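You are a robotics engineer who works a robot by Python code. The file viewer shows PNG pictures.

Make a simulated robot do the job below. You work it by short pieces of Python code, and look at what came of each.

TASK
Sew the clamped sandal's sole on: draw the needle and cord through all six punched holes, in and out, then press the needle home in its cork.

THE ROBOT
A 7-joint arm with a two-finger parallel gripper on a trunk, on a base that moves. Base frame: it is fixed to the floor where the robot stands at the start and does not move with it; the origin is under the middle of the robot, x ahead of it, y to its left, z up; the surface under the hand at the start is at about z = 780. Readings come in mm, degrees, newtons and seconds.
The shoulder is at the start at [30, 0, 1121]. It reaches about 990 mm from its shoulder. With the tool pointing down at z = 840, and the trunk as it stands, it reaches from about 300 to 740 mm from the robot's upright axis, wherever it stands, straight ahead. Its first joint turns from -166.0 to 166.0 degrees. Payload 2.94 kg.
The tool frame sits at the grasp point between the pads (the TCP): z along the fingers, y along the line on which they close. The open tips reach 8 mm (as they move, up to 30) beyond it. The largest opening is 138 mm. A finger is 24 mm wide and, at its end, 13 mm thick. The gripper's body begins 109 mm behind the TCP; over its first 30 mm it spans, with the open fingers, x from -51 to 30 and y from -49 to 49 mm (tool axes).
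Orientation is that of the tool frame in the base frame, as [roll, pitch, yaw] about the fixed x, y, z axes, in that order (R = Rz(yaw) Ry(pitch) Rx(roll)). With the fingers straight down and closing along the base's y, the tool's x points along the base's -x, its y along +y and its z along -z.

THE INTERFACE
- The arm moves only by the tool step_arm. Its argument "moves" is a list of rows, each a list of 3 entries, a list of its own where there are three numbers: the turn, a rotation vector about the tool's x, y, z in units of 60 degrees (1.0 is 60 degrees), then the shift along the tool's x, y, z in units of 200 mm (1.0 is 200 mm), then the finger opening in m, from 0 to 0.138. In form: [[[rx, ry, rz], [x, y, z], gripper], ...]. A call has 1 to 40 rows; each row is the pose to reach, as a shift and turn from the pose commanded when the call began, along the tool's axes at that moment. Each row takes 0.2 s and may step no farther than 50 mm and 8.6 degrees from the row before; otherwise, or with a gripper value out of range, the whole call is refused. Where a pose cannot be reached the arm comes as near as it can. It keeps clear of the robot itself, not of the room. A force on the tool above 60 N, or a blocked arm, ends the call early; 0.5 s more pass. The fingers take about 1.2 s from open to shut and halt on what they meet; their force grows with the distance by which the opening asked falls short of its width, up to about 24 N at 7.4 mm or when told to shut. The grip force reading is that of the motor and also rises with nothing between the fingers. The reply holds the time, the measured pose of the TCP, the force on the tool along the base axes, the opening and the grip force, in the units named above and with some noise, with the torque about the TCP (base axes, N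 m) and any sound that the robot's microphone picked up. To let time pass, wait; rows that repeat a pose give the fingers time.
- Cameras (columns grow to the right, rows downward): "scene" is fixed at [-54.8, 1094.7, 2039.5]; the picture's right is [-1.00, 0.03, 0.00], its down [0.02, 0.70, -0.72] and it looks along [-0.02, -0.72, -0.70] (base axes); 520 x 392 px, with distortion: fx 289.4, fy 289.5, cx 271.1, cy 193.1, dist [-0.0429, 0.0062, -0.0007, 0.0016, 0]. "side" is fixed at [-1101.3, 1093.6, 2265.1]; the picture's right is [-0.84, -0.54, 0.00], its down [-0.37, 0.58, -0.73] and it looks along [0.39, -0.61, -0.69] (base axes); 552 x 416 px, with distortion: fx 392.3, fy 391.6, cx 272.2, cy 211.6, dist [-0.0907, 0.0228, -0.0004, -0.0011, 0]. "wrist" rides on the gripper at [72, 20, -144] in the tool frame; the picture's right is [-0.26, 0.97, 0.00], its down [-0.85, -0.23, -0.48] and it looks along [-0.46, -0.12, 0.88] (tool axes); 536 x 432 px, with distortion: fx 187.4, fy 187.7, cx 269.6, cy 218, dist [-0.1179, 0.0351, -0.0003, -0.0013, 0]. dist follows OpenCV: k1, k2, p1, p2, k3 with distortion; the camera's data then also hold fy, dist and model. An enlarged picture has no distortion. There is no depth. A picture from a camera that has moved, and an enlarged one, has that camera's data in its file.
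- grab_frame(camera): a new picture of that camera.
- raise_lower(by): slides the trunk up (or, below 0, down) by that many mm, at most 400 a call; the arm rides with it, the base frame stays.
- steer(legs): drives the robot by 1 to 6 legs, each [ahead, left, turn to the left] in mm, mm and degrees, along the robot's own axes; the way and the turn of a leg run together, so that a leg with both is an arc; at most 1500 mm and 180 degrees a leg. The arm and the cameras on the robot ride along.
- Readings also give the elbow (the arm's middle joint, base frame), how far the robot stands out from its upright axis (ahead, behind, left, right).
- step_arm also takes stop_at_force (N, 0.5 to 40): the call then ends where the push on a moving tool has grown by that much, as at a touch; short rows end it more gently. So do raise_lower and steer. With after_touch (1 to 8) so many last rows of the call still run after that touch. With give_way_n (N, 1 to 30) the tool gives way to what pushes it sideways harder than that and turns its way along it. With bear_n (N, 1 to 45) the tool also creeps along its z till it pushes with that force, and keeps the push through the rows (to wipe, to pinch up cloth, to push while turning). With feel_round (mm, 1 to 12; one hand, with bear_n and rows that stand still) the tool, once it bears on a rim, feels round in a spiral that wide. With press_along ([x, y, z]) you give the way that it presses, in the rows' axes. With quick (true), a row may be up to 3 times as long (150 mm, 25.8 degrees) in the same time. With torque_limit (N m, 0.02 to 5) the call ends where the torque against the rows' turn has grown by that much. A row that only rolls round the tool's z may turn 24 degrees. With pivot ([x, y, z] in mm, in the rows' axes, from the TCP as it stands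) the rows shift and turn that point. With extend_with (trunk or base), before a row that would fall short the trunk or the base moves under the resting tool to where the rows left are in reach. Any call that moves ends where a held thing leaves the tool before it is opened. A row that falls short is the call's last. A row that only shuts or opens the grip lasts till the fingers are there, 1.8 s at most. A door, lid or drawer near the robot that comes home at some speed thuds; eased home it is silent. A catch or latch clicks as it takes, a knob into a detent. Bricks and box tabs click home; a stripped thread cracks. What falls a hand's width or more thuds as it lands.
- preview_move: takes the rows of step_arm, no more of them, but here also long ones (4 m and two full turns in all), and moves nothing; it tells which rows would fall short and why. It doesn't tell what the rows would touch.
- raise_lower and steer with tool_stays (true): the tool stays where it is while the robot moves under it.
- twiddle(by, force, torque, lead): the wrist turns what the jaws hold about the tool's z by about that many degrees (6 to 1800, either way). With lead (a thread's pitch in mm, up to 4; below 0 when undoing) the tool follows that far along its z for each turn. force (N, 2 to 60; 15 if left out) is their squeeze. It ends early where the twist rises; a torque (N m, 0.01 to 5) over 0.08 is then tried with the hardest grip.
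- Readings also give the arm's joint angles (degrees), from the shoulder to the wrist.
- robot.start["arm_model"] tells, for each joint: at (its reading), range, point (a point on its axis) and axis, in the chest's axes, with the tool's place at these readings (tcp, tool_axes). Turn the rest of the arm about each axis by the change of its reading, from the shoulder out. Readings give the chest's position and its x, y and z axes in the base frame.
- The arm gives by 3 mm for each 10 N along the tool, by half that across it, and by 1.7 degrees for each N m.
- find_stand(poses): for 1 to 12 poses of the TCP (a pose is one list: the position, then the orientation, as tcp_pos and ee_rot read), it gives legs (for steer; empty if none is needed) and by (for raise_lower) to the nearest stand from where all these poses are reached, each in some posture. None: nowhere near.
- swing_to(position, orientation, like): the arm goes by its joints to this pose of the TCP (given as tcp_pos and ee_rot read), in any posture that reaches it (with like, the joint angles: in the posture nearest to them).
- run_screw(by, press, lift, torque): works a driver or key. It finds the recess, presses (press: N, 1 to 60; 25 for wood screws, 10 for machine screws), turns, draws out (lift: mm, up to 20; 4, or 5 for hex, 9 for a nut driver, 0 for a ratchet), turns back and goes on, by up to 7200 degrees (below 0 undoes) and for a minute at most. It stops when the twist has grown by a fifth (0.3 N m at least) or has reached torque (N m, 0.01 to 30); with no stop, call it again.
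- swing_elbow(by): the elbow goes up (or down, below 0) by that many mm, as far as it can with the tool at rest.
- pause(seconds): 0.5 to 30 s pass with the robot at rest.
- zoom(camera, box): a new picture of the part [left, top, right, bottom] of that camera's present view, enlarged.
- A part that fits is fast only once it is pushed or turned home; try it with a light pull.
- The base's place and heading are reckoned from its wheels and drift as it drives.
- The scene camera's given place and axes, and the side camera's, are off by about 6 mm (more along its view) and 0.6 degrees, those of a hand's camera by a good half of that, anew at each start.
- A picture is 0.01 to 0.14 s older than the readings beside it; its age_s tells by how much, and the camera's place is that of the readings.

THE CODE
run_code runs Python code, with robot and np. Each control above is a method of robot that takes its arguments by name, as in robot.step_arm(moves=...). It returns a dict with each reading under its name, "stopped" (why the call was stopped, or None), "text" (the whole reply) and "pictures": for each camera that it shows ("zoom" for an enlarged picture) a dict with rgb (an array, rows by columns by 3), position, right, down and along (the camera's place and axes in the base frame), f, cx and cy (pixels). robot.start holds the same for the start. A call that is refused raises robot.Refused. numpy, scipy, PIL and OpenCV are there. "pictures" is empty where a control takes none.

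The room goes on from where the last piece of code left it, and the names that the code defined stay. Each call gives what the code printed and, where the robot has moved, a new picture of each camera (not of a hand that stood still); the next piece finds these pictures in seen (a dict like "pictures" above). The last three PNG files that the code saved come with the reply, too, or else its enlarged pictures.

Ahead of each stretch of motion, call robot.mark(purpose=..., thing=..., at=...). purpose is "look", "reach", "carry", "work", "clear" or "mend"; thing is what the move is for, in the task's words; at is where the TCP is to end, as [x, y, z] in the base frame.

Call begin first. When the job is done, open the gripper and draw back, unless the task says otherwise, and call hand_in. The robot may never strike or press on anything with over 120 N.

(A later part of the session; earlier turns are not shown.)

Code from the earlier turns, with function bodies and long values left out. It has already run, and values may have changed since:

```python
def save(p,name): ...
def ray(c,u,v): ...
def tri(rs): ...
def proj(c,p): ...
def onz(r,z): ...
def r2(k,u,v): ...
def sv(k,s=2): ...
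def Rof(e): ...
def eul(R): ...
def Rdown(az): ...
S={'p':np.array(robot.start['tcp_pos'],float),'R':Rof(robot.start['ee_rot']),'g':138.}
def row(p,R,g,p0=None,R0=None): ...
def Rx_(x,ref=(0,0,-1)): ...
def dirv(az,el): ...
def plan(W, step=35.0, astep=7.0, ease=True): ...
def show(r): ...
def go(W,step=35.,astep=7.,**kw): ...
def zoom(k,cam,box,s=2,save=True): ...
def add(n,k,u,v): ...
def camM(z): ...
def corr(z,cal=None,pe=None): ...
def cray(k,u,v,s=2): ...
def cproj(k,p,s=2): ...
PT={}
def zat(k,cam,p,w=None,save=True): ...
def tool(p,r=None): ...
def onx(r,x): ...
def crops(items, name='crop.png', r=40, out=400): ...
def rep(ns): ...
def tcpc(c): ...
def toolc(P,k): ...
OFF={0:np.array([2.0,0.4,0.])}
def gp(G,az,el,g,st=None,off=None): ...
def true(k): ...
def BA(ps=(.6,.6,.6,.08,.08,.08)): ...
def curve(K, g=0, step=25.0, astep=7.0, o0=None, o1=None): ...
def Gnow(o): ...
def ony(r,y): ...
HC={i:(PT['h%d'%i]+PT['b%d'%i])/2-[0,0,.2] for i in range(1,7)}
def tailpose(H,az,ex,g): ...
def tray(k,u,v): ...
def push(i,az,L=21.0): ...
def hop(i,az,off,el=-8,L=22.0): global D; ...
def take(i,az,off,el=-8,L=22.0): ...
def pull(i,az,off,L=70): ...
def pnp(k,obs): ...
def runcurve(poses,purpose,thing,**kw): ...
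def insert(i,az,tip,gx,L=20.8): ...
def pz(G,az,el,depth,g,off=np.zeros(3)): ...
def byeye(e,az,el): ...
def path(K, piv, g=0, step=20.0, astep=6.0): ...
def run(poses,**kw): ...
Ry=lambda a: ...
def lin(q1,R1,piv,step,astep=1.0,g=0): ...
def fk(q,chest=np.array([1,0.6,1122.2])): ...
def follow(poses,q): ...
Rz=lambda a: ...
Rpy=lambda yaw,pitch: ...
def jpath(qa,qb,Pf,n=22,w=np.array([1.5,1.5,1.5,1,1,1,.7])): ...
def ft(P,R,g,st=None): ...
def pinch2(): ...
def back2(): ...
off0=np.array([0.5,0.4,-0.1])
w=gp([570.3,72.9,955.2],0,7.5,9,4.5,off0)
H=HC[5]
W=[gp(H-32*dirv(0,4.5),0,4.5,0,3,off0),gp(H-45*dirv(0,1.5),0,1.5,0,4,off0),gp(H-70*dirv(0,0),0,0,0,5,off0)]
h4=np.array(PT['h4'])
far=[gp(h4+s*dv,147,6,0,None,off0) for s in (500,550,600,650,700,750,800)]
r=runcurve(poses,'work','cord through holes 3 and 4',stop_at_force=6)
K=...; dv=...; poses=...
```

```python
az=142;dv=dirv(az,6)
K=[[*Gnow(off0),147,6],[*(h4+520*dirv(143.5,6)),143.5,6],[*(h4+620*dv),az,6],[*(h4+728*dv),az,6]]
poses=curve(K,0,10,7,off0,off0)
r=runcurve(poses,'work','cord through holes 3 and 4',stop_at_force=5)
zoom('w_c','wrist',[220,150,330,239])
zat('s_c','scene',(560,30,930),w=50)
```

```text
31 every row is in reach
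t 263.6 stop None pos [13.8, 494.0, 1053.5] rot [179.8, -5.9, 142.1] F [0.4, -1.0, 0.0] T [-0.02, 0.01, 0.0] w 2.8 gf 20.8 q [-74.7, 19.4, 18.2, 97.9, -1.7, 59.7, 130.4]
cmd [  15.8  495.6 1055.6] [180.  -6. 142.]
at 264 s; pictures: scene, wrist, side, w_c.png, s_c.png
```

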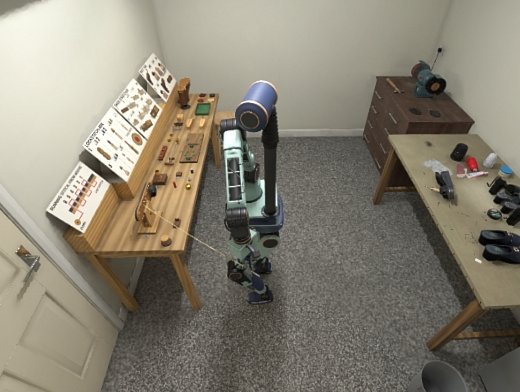

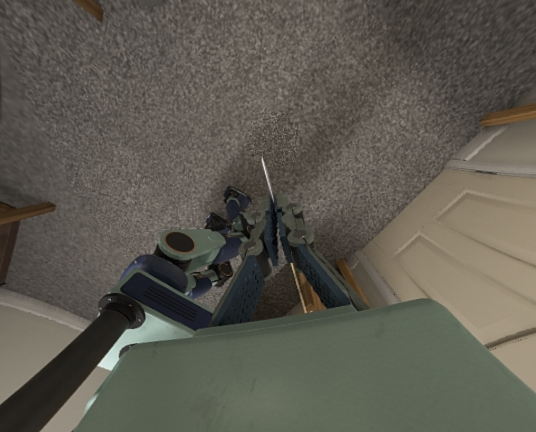

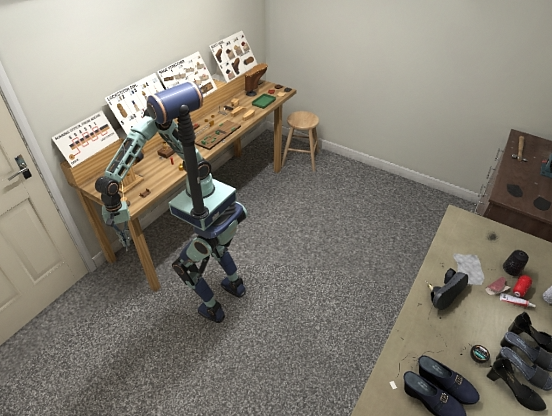

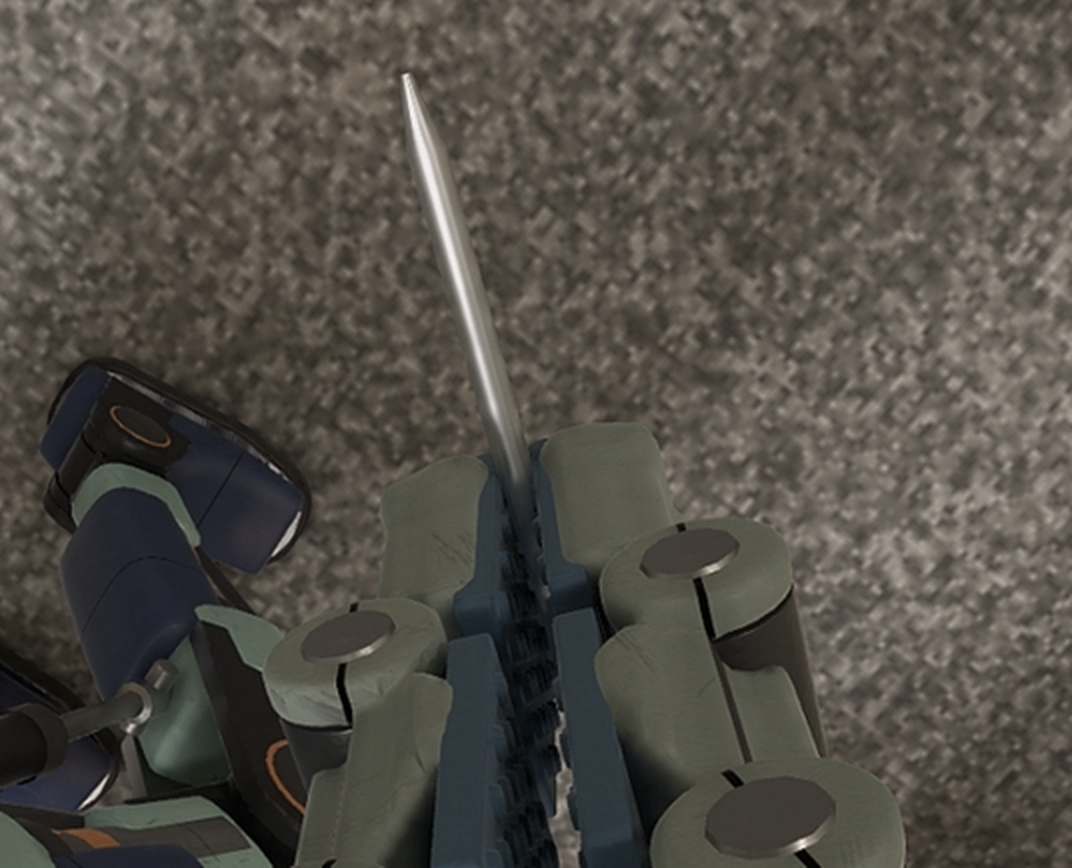

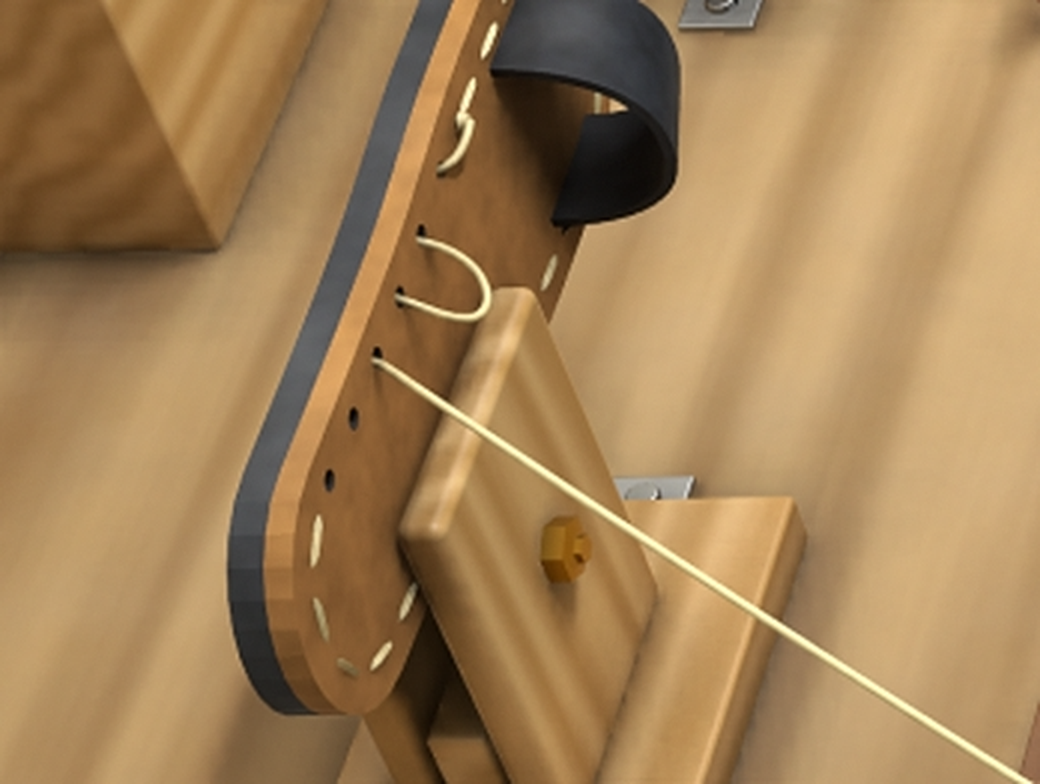

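```python
poses=plan([gp(h4+752*dv,az,6,0,4,off0),gp(h4+800*dv,az,6,0,1.8,off0)],35,7)
r=runcurve(poses,'work','stitch between holes 2 and 3',stop_at_force=5)
print((Gnow(off0)-h4)@dv)
zoom('w_c','wrist',[220,150,330,239])
zat('s_c','scene',(560,30,930),w=50)
```

```text
33 every row is in reach
t 268.8 stop stopped in row 20: the force on the tool changed by as much as was asked; the commanded pose now lies on the row's line, as far along as the tool got pos [-18.7, 519.5, 1057.9] rot [179.9, -5.4, 141.9] F [3.7, -2.6, -0.8] T [-0.06, -0.07, 0.04] w 2.8 gf 20.5 q [-79.2, 23.6, 18.5, 91.2, -3.9, 62.5, 135.7]
cmd [ -17.   521.3 1060. ] [180.  -6. 142.]  
769.8611335554416
at 269 s; pictures: scene, wrist, side, w_c.png, s_c.png
```

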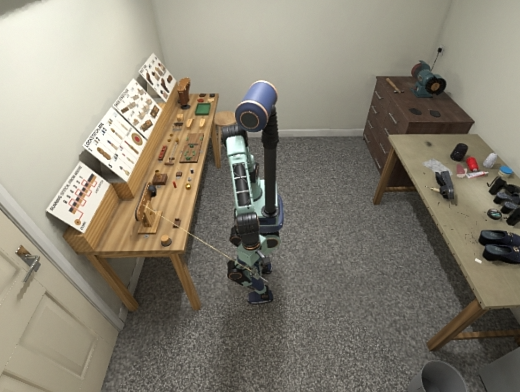

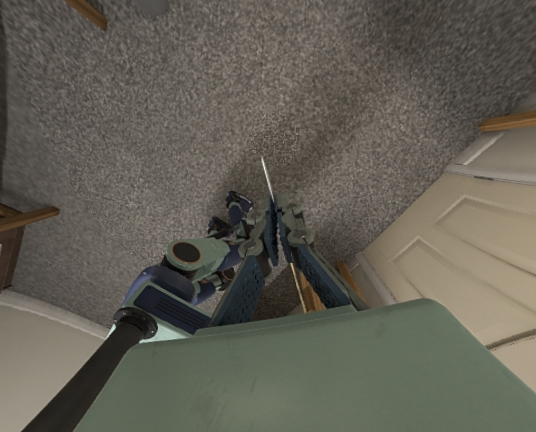

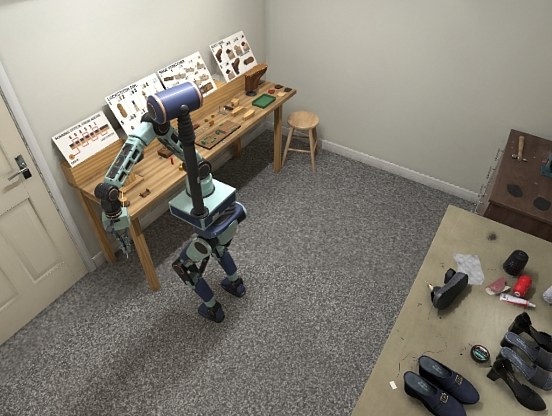

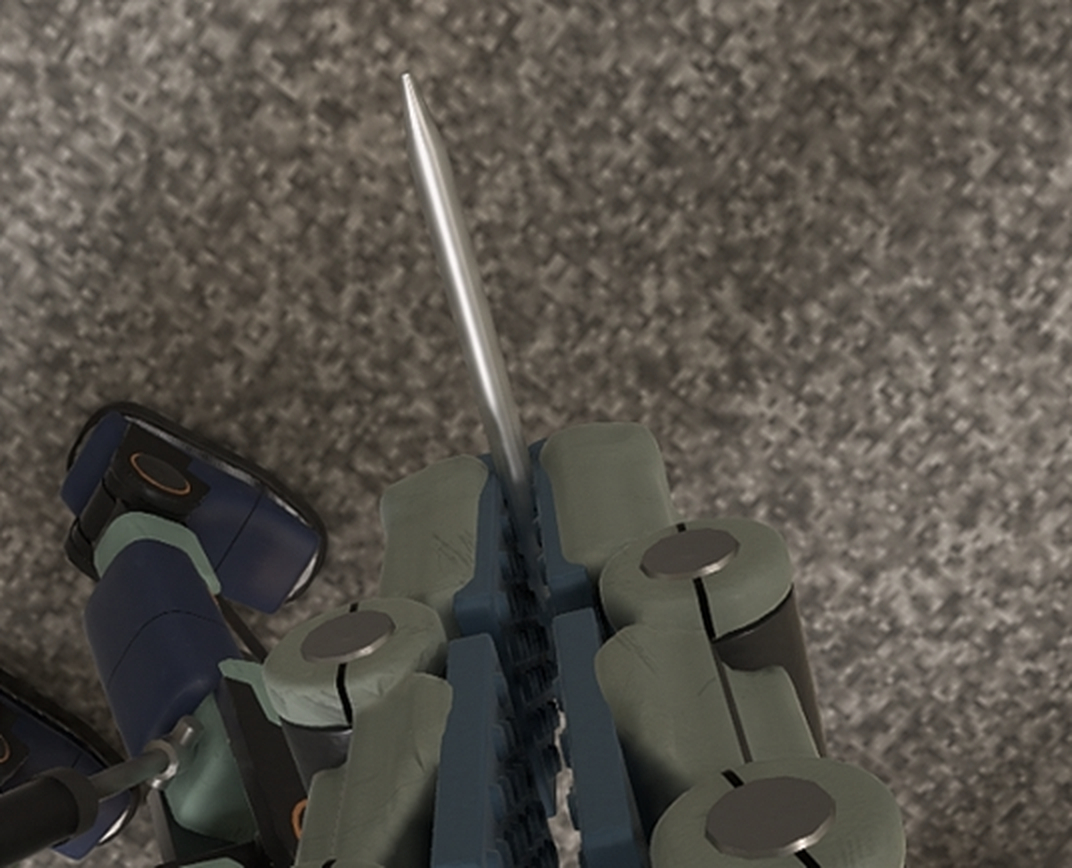

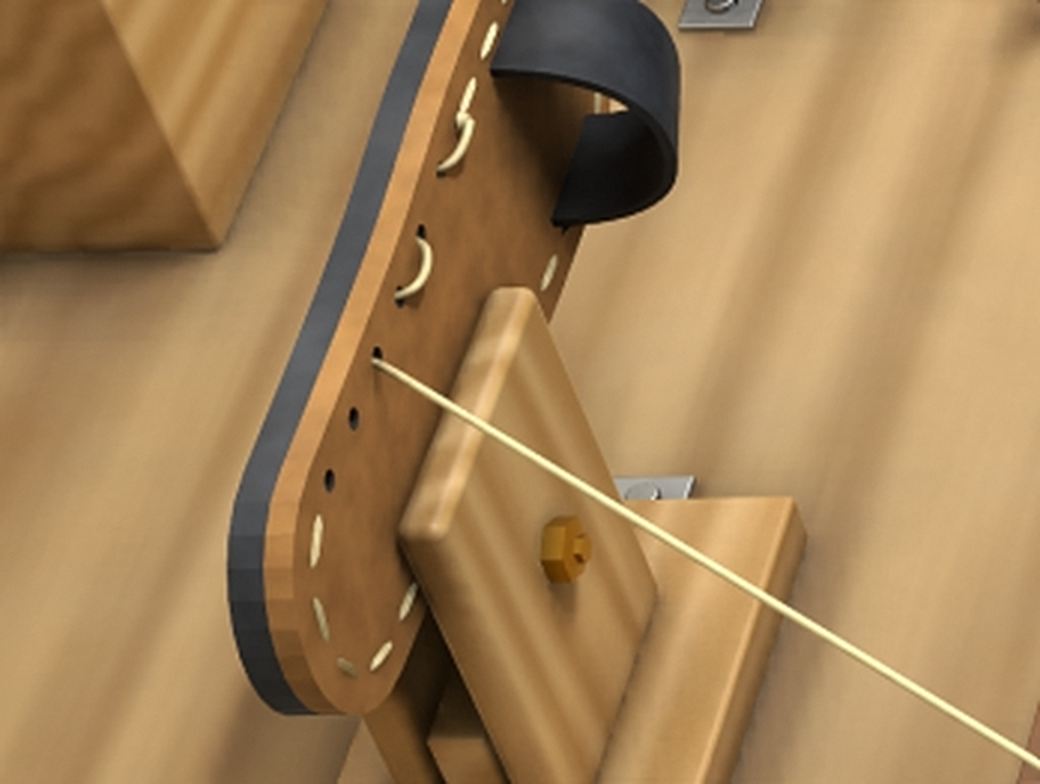

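```python
poses=plan([gp(h4+784*dv,az,6,0,0.9,off0)],35,7)
r=runcurve(poses,'work','stitch between holes 2 and 3',stop_at_force=3.5)
print((Gnow(off0)-h4)@dv)
zoom('w_c','wrist',[220,150,330,239])
zat('s_c','scene',(560,30,930),w=50)
```

```text
16 every row is in reach
t 271.6 stop stopped in row 11: the force on the tool changed by as much as was asked; the commanded pose now lies on the row's line, as far along as the tool got pos [-21.3, 522.7, 1057.8] rot [179.9, -5.0, 141.7] F [5.2, -2.8, -0.4] T [-0.11, -0.09, 0.04] w 2.8 gf 21.0 q [-80.1, 24.3, 18.3, 90.0, -4.5, 63.4, 136.8]
cmd [ -21.9  525.1 1060.7] [180.  -6. 142.]  
776.0468876249358
at 272 s; pictures: scene, wrist, side, w_c.png, s_c.png
```

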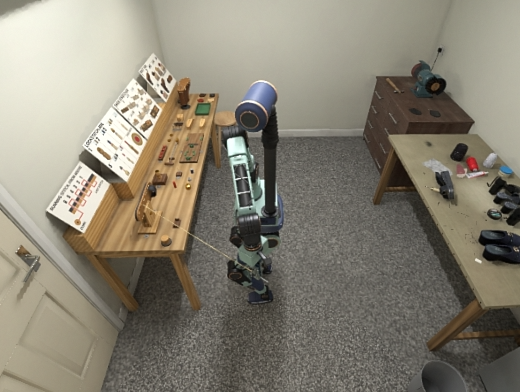

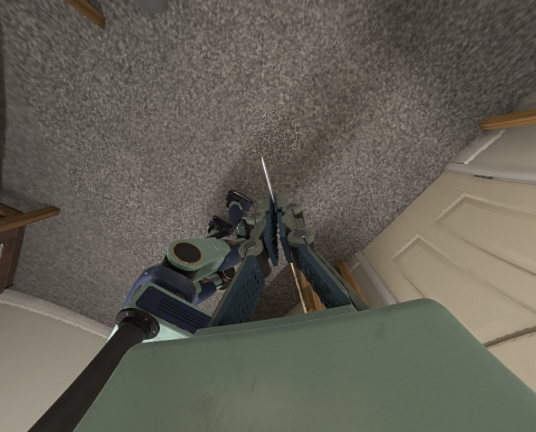

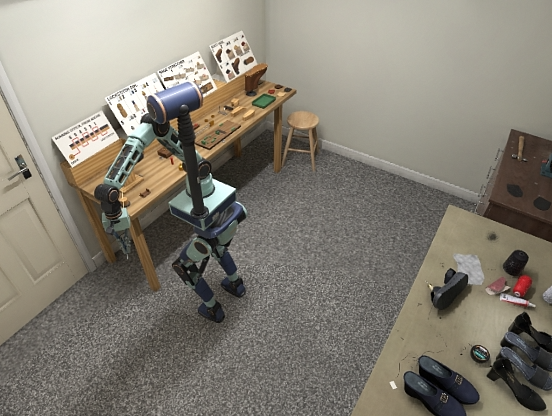

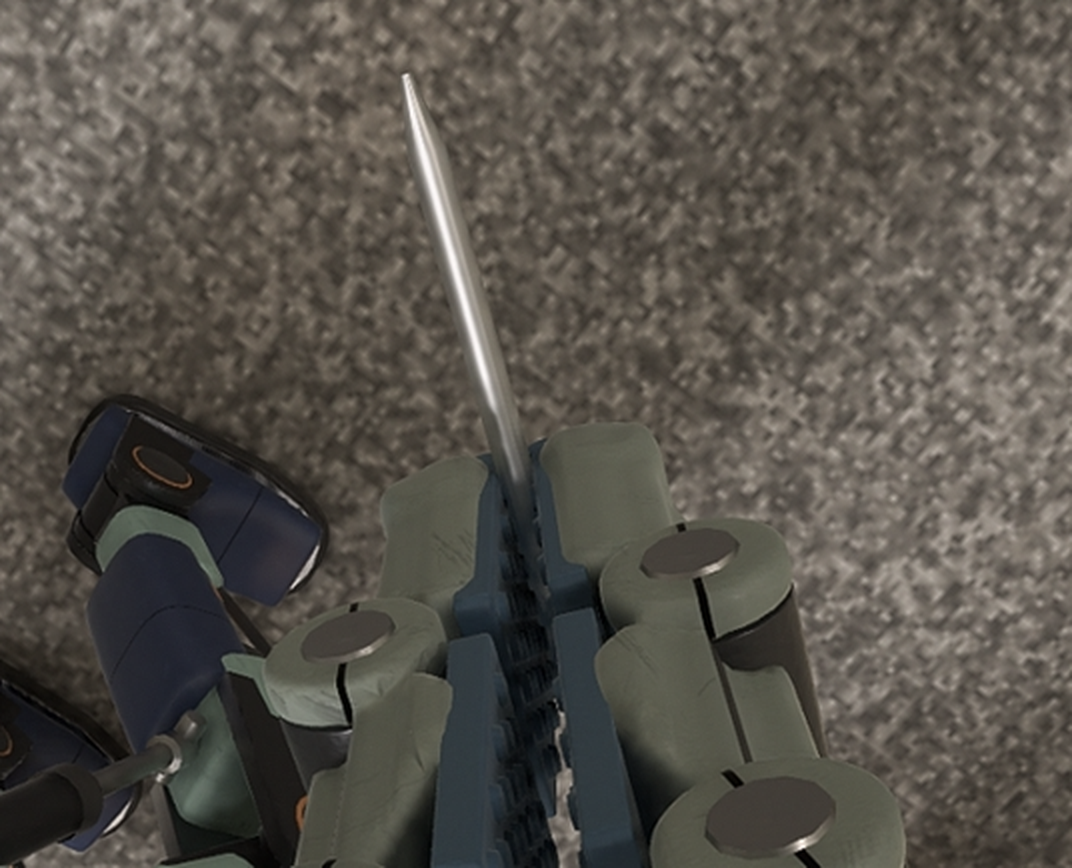

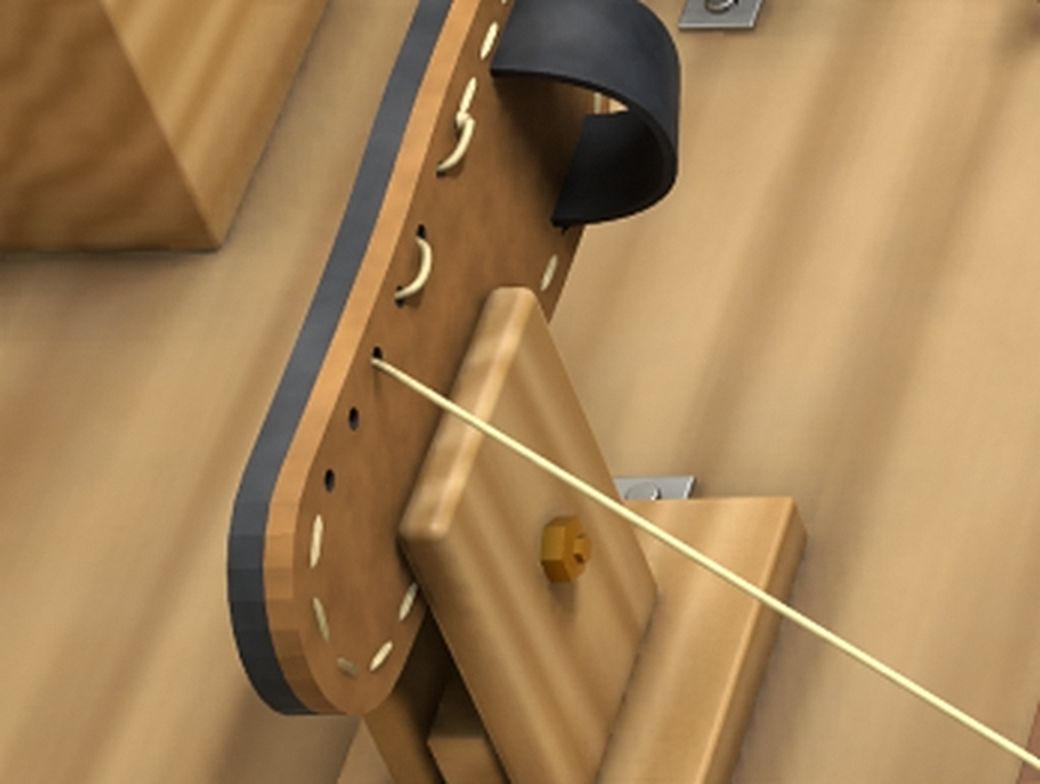

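```python
def hp(s,a,z): return [*(h4+s*dirv(a,0))[:2],z]
K=[[*Gnow(off0),142,6],[*hp(520,143.5,1045),138,5],[*hp(420,148,1045),122,4],[*hp(290,155,1020),82,3],[*hp(150,156,978),28,1],[*(HC[5]-[65,0,0]),0,0]]
poses=curve(K,0,24,7,off0,off0)
r=runcurve(poses,'carry','needle to hole 5')
zoom('w_c','wrist',[220,110,330,199])
zat('s_c','scene',(578,72,958),w=30,save=False)
zat('d_c','side',(480,80,860),w=100)
zat('s_d','scene',(500,80,880),w=110)
```

```text
35 every row is in reach
t 280.3 stop None pos [526.7, 72.0, 978.6] rot [179.8, 0.0, 0.0] F [-0.2, -0.3, -0.4] T [0.04, 0.01, 0.02] w 2.8 gf 20.9 q [-34.0, 31.3, -34.3, 97.7, 20.1, 57.4, 172.5]
cmd [527.7  72.  979. ] [180.   0.   0.]
at 281 s; pictures: scene, wrist, side, w_c.png, d_c.png, s_d.png
```

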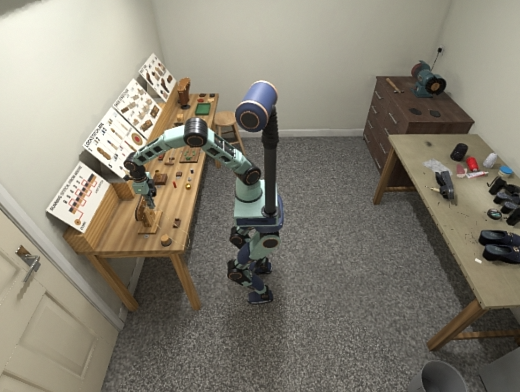

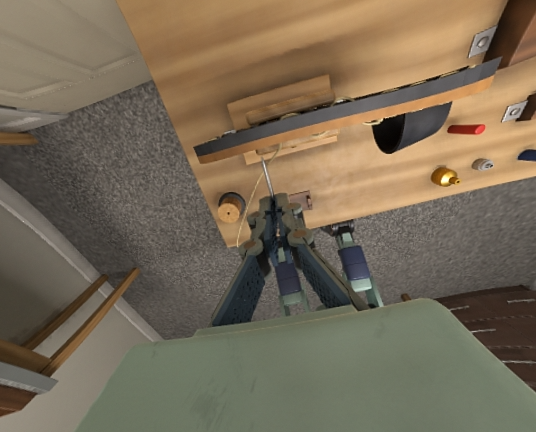

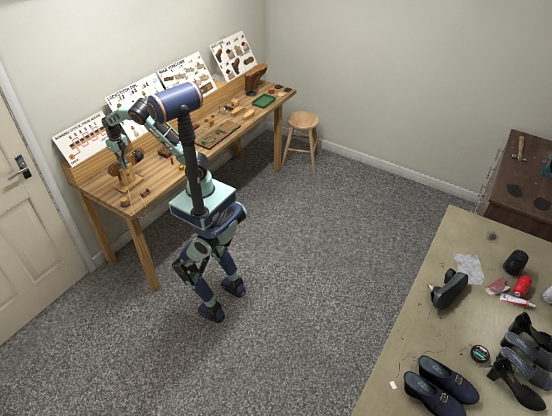

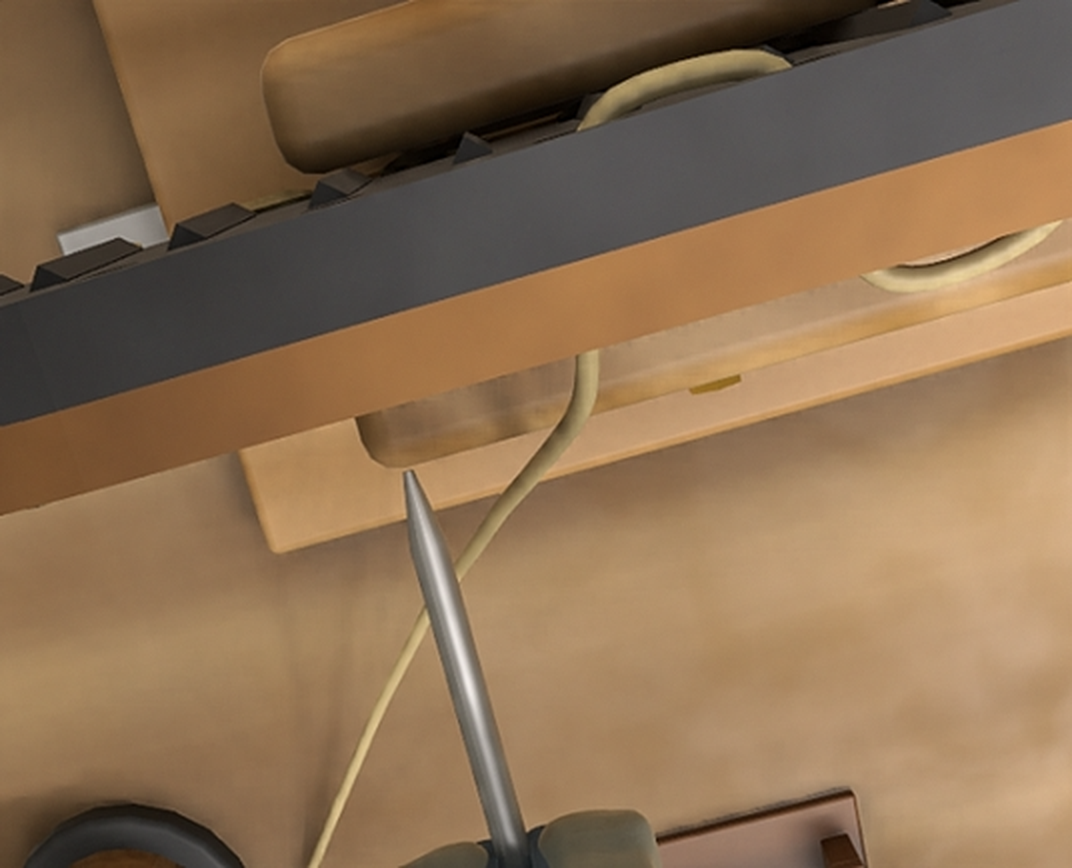

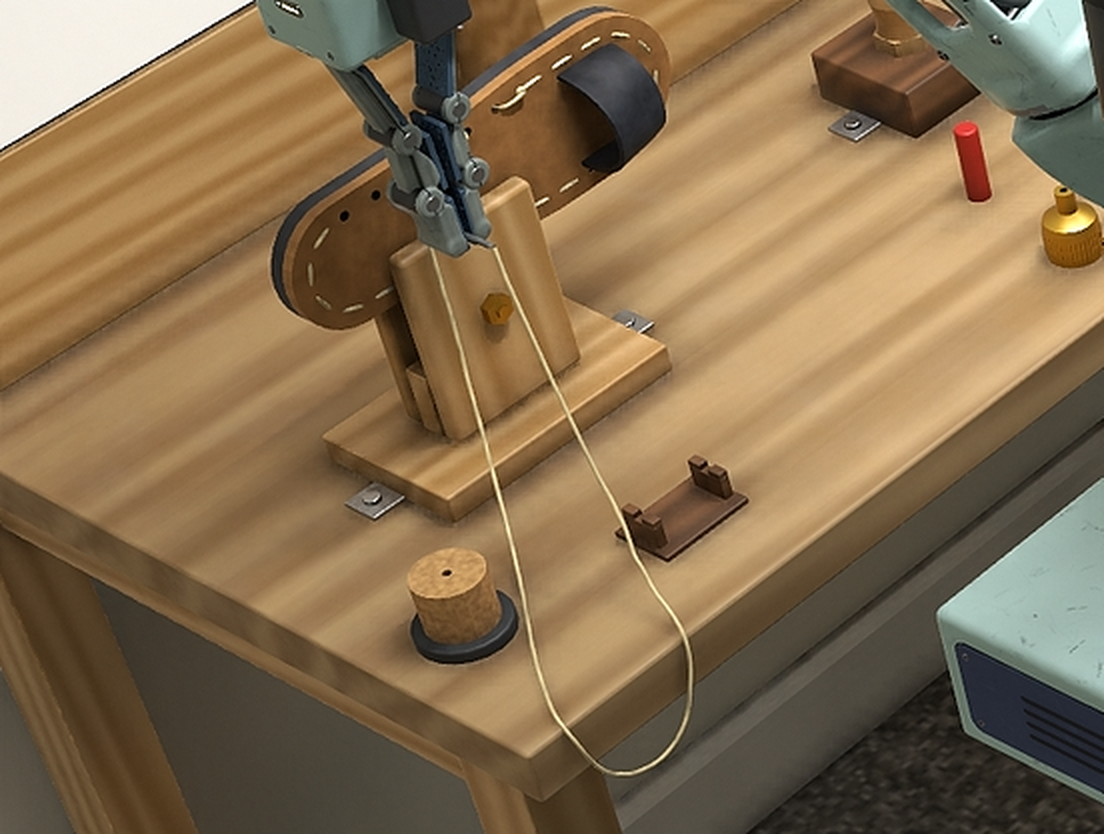

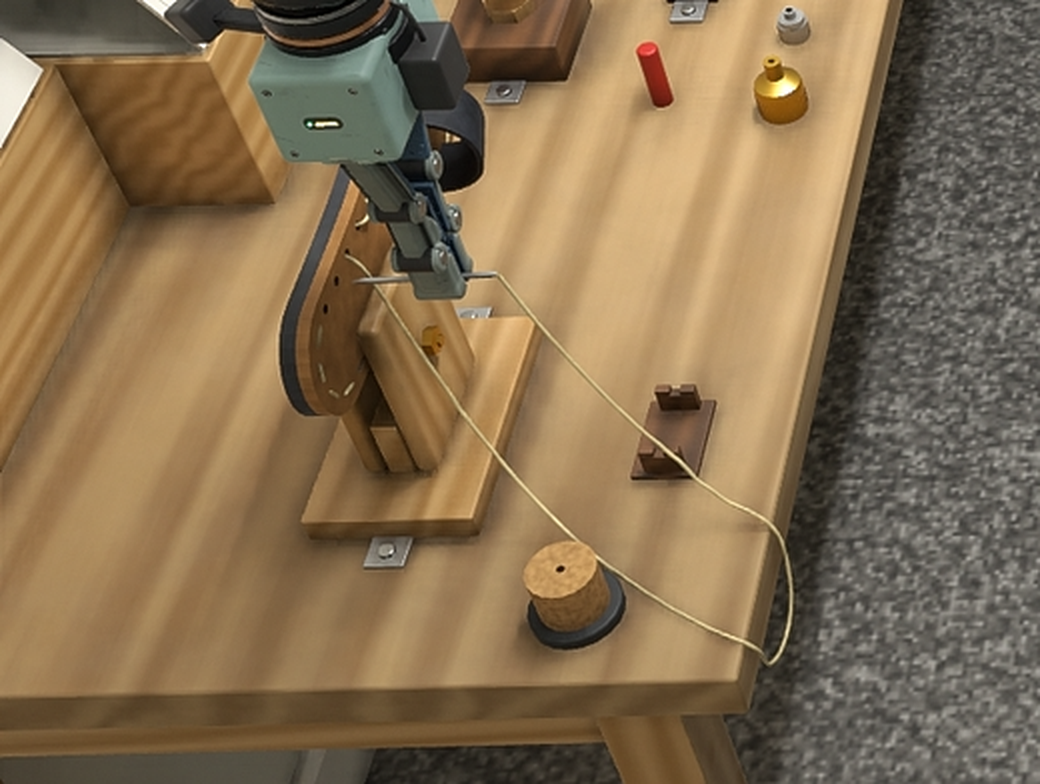

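```python
zoom('w_d','wrist',[205,150,315,239],save=False)
tipg=S['p']+off0+S['R']@[49.5,0.2,21]
u,v=cproj('s_c',tipg);print(tipg,u,v,cproj('s_c',PT['h5']),cproj('s_c',PT['h6']),cproj('w_d',PT['cork']))
crops([('w_c',408,470),('s_c',u,v),('s_c',*cproj('s_c',PT['h5'])),('s_c',*cproj('s_c',PT['h6'])),('w_d',*cproj('w_d',PT['cork'])),('s_c',*cproj('s_c',tipg-[82,0,0]))],r=30)
```

```text
[577.7  72.2 957.9] 528.6402011557298 369.90899618156766 [485.6 370.7] [450.7 459.3] [245.6 616.7]
at 281 s; pictures: crop.png
```

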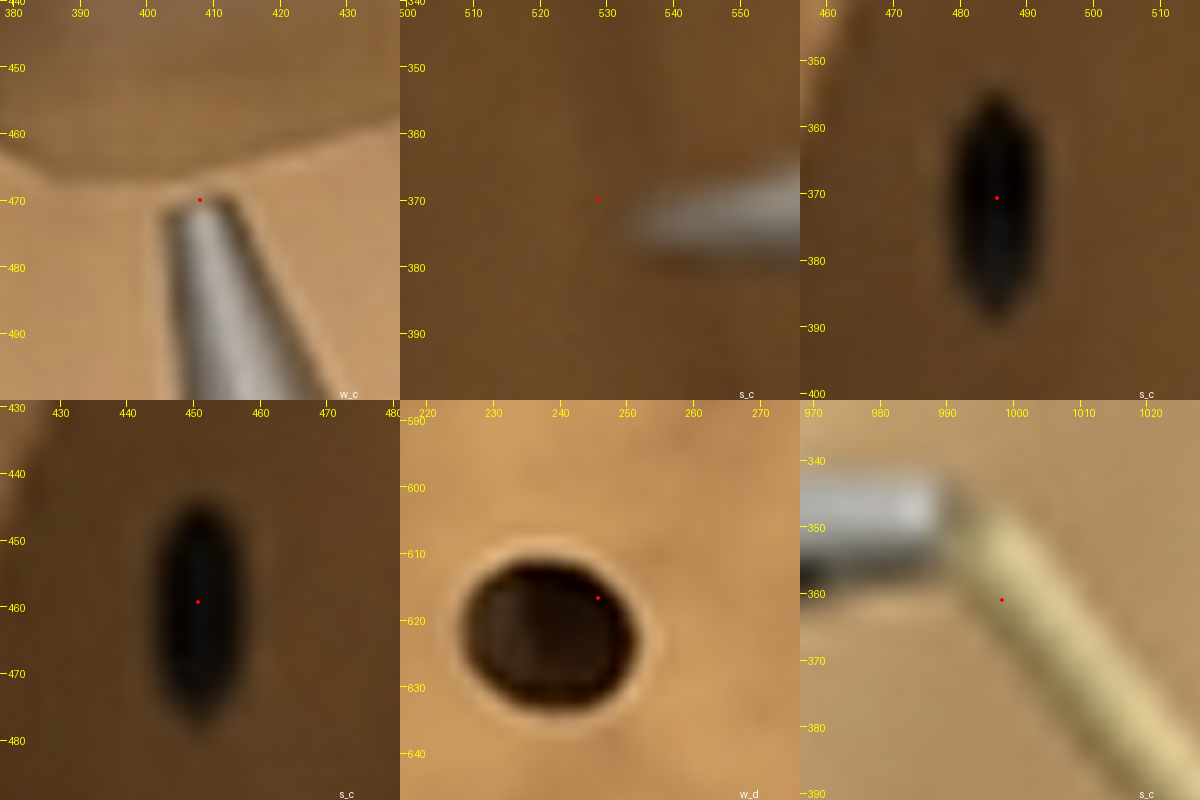

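```python
p,R=pnp('w_d',{'cork':(238.5,622.5)})
tip,e=tri([cray('w_c',408,470),cray('s_c',532.5,373.5)]);print(tip,e,R.T@(tip-p))
o,d=cray('s_c',990,349);n=R[:,1];eye=o+d*((p+0.2*n-o)@n)/(d@n);print(eye,R.T@(eye-p))
v=tip-eye;print(np.linalg.norm(v),np.degrees(np.arctan2(v[2],v[0])),np.degrees(np.arctan2(v[1],v[0])))
```

```text
res [ 0.3 -0.3] true-cmd [-0.7  0.7 -0.8] [179.7   0.    0.1]
[577.4  72.5 957.1] [0.18626794717474626, 0.18626794717466674] [50.4  0.3 21.1]
[496.2  72.4 961.2] [-30.8   0.2  17. ]
81.27671667987835 -2.8988201668887656 0.052907384858694416
at 281 s; pictures: none, as the robot has not moved
```

```python
piv=R.T@(tip-p);ot=tip-(S['p']+S['R']@piv);print(ot)
R1=Rx_(dirv(0,2.5))
def tp(x,st,y=72.4,z=958.0): return (np.array([x,y,z])-ot-R1@piv,R1,0,st)
W=[tp(582,2.5),tp(592,2.5),tp(622.0,4.5)]
robot.mark(purpose='work',thing='needle into hole 5',at=W[-1][0].tolist())
r=go(W,astep=1.3,stop_at_force=8)
zoom('w_c','wrist',[220,150,330,239])
zat('s_c','scene',(575,72,950),w=45)
```

```text
[-0.7  0.7 -0.8]
t 283.8 stop None pos [572.2, 72.0, 977.6] rot [179.6, -2.7, 0.0] F [0.0, 0.0, 0.2] T [0.01, 0.0, 0.0] w 2.8 gf 20.7 q [-35.6, 37.8, -40.2, 90.5, 27.1, 58.9, 168.2]
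cmd [571.4  72.  977.7] [180.   -2.5   0. ]
at 284 s; pictures: scene, wrist, side, w_c.png, s_c.png
```

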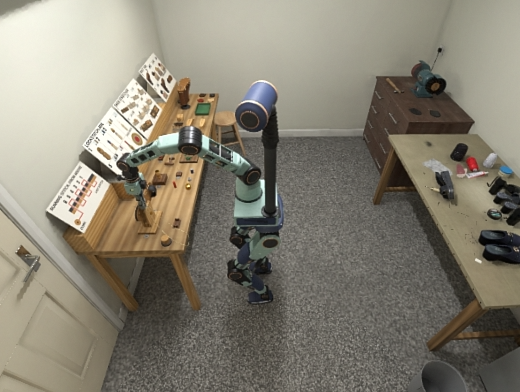

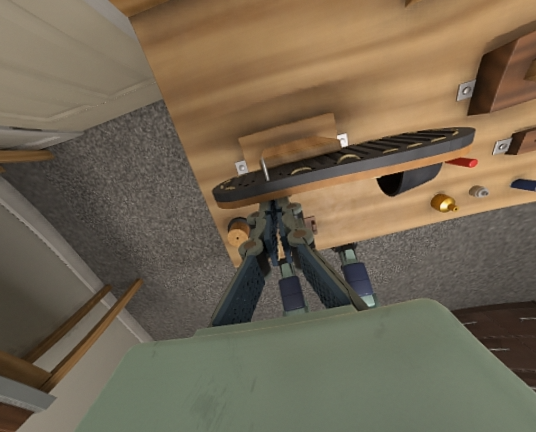

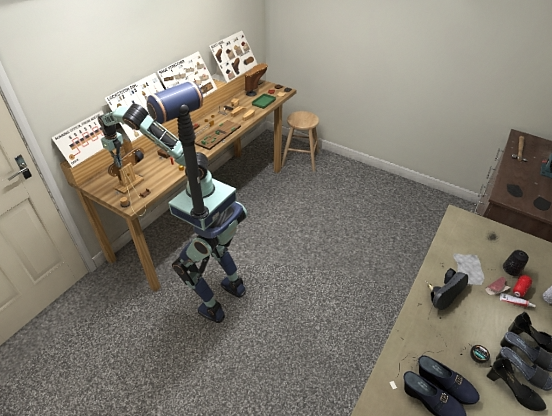

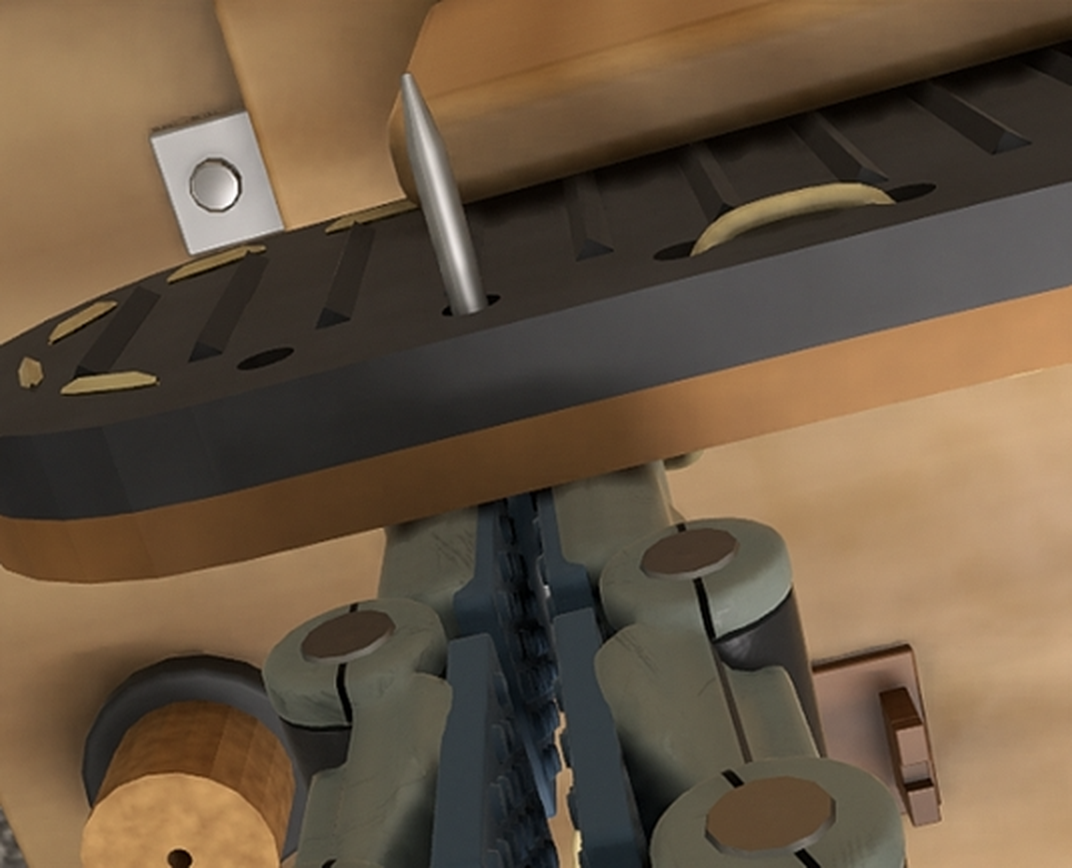

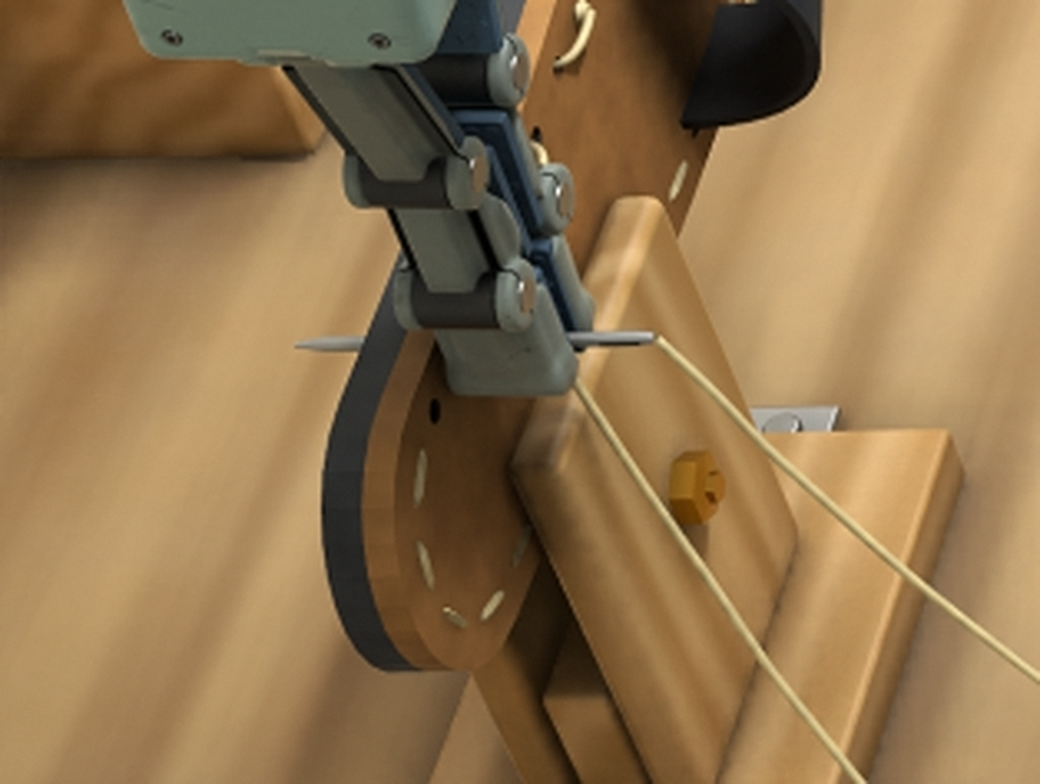

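```python
p,R=pnp('w_c',{'b6':(265.5,358),'b5':(471,306),'cork':(179,858),'boltL':(216,185)})
eye=ony(cray('s_c',654,338),72.6);print(eye,p+R@piv, ony(cray('s_c',294,346),72.6))
OFF[0]=np.round(p-S['p'],1);OFF[0][0]=0.0;print(OFF[0])
D=20.1
w=tailpose(HC[5],0,eye[0],10)
robot.mark(purpose='reach',thing="needle's tail",at=w[0].tolist())
r=go([(S['p'],None,10),w])
zoom('w_c','wrist',[220,150,330,239])
zat('s_c','scene',(575,72,950),w=45)
```

```text
res [ 0.   0.2  0.  -0.6  1.1  0.7 -1.  -0. ] true-cmd [1.2 0.7 0.8] [179.7  -2.8   0.1]
[541.7  72.6 958. ] [624.   72.4 959.8] [622.8  72.6 957.6]
[0.  0.7 0.8]
t 285.3 stop None pos [535.7, 71.6, 970.9] rot [179.8, -7.8, 0.0] F [0.1, 0.5, 0.3] T [0.0, -0.01, 0.01] w 9.8 gf 0.0 q [-44.0, 31.8, -45.8, 104.2, 29.4, 48.0, 165.4]
cmd [537.3  71.7 970.1] [180.   -7.5   0. ]
at 285 s; pictures: scene, wrist, side, w_c.png, s_c.png
```

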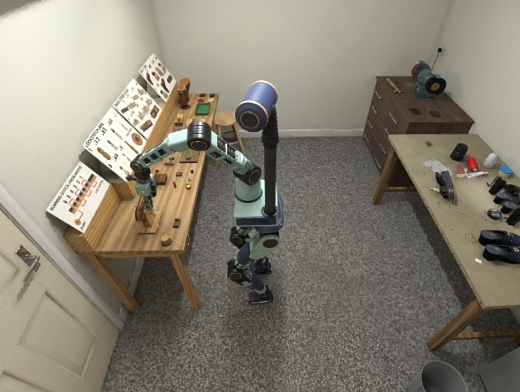

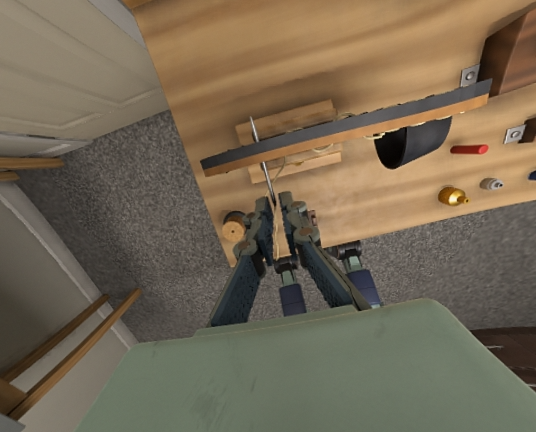

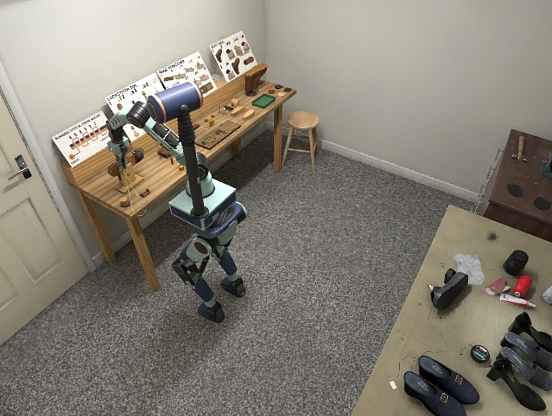

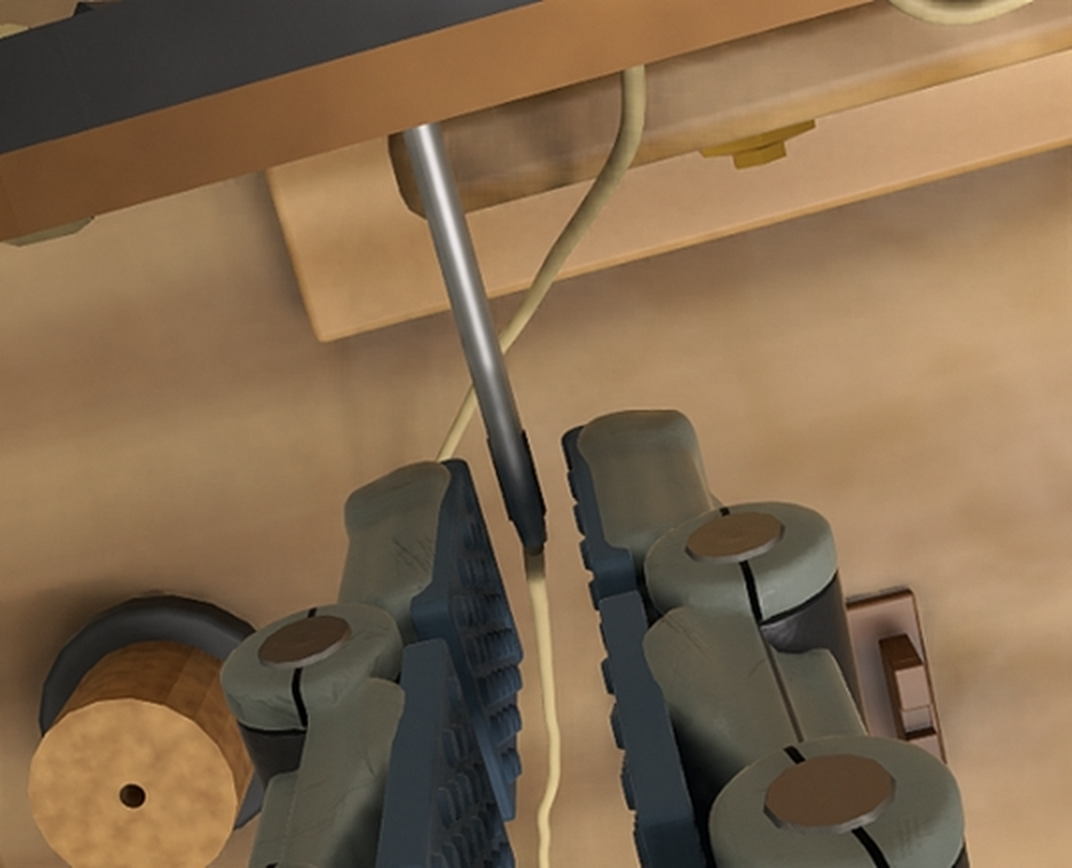

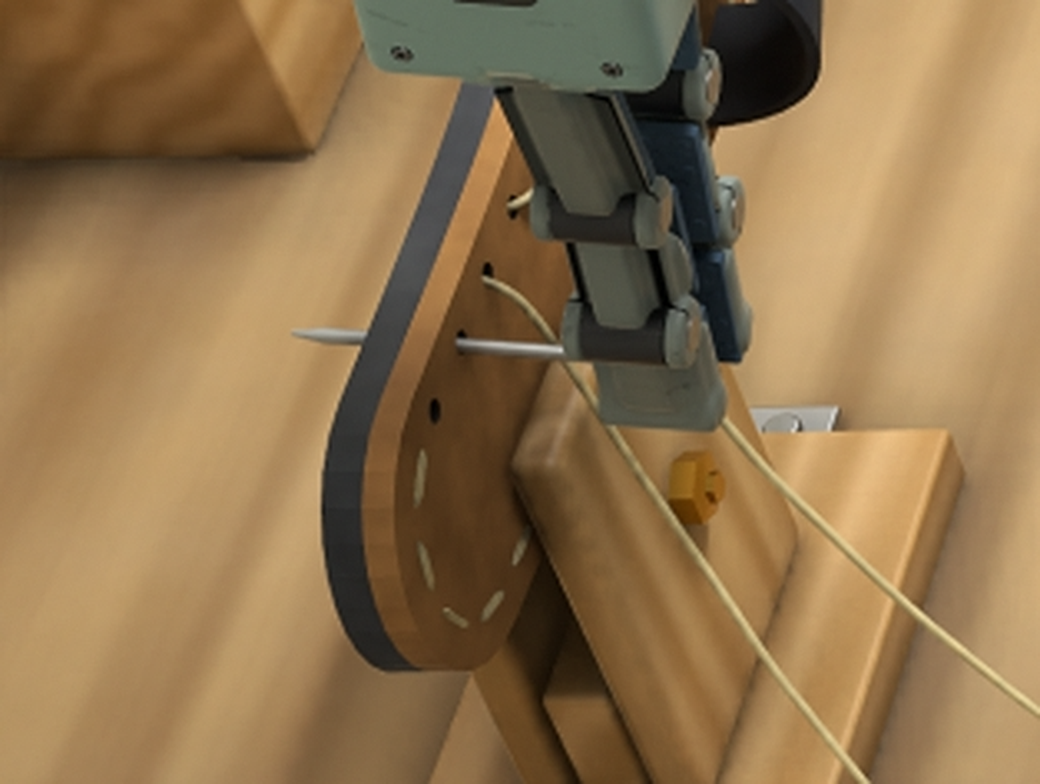

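```python
OFF[0]=np.array([1.2,0.7,0.7]);H=HC[5]
W=[gp(H-46*dirv(0,3),0,3,0,4),gp(H-36*dirv(0,0),0,0,0,4),gp(H-20.8*dirv(0,0),0,0,0,4)]
r=go([(S['p'],None,0)]);assert r['grip_width']>1.5
robot.mark(purpose='work',thing='needle through hole 5',at=W[-1][0].tolist())
r=go(W,stop_at_force=8)
zoom('w_c','wrist',[210,110,340,215])
zat('s_c','scene',(595,72,950),w=45)
```

```text
t 285.9 stop None pos [535.6, 71.9, 970.7] rot [179.9, -7.6, -0.1] F [-0.4, -0.1, 0.4] T [0.02, 0.03, -0.02] w 2.6 gf 20.8 q [-43.9, 31.9, -45.7, 104.1, 29.4, 48.1, 165.4]
cmd [537.3  71.7 970.1] [180.   -7.5   0. ]  [-0.24, -0.16, -0.1]
t 288.3 stop None pos [569.6, 70.7, 977.5] rot [179.9, -0.1, 0.0] F [-0.5, -1.0, 1.1] T [0.03, -0.02, -0.01] w 2.6 gf 20.9 q [-36.5, 40.5, -43.5, 87.7, 29.8, 63.8, 166.6]
cmd [571.2  71.7 977.3] [180.   0.   0.]
at 289 s; pictures: scene, wrist, side, w_c.png, s_c.png
```

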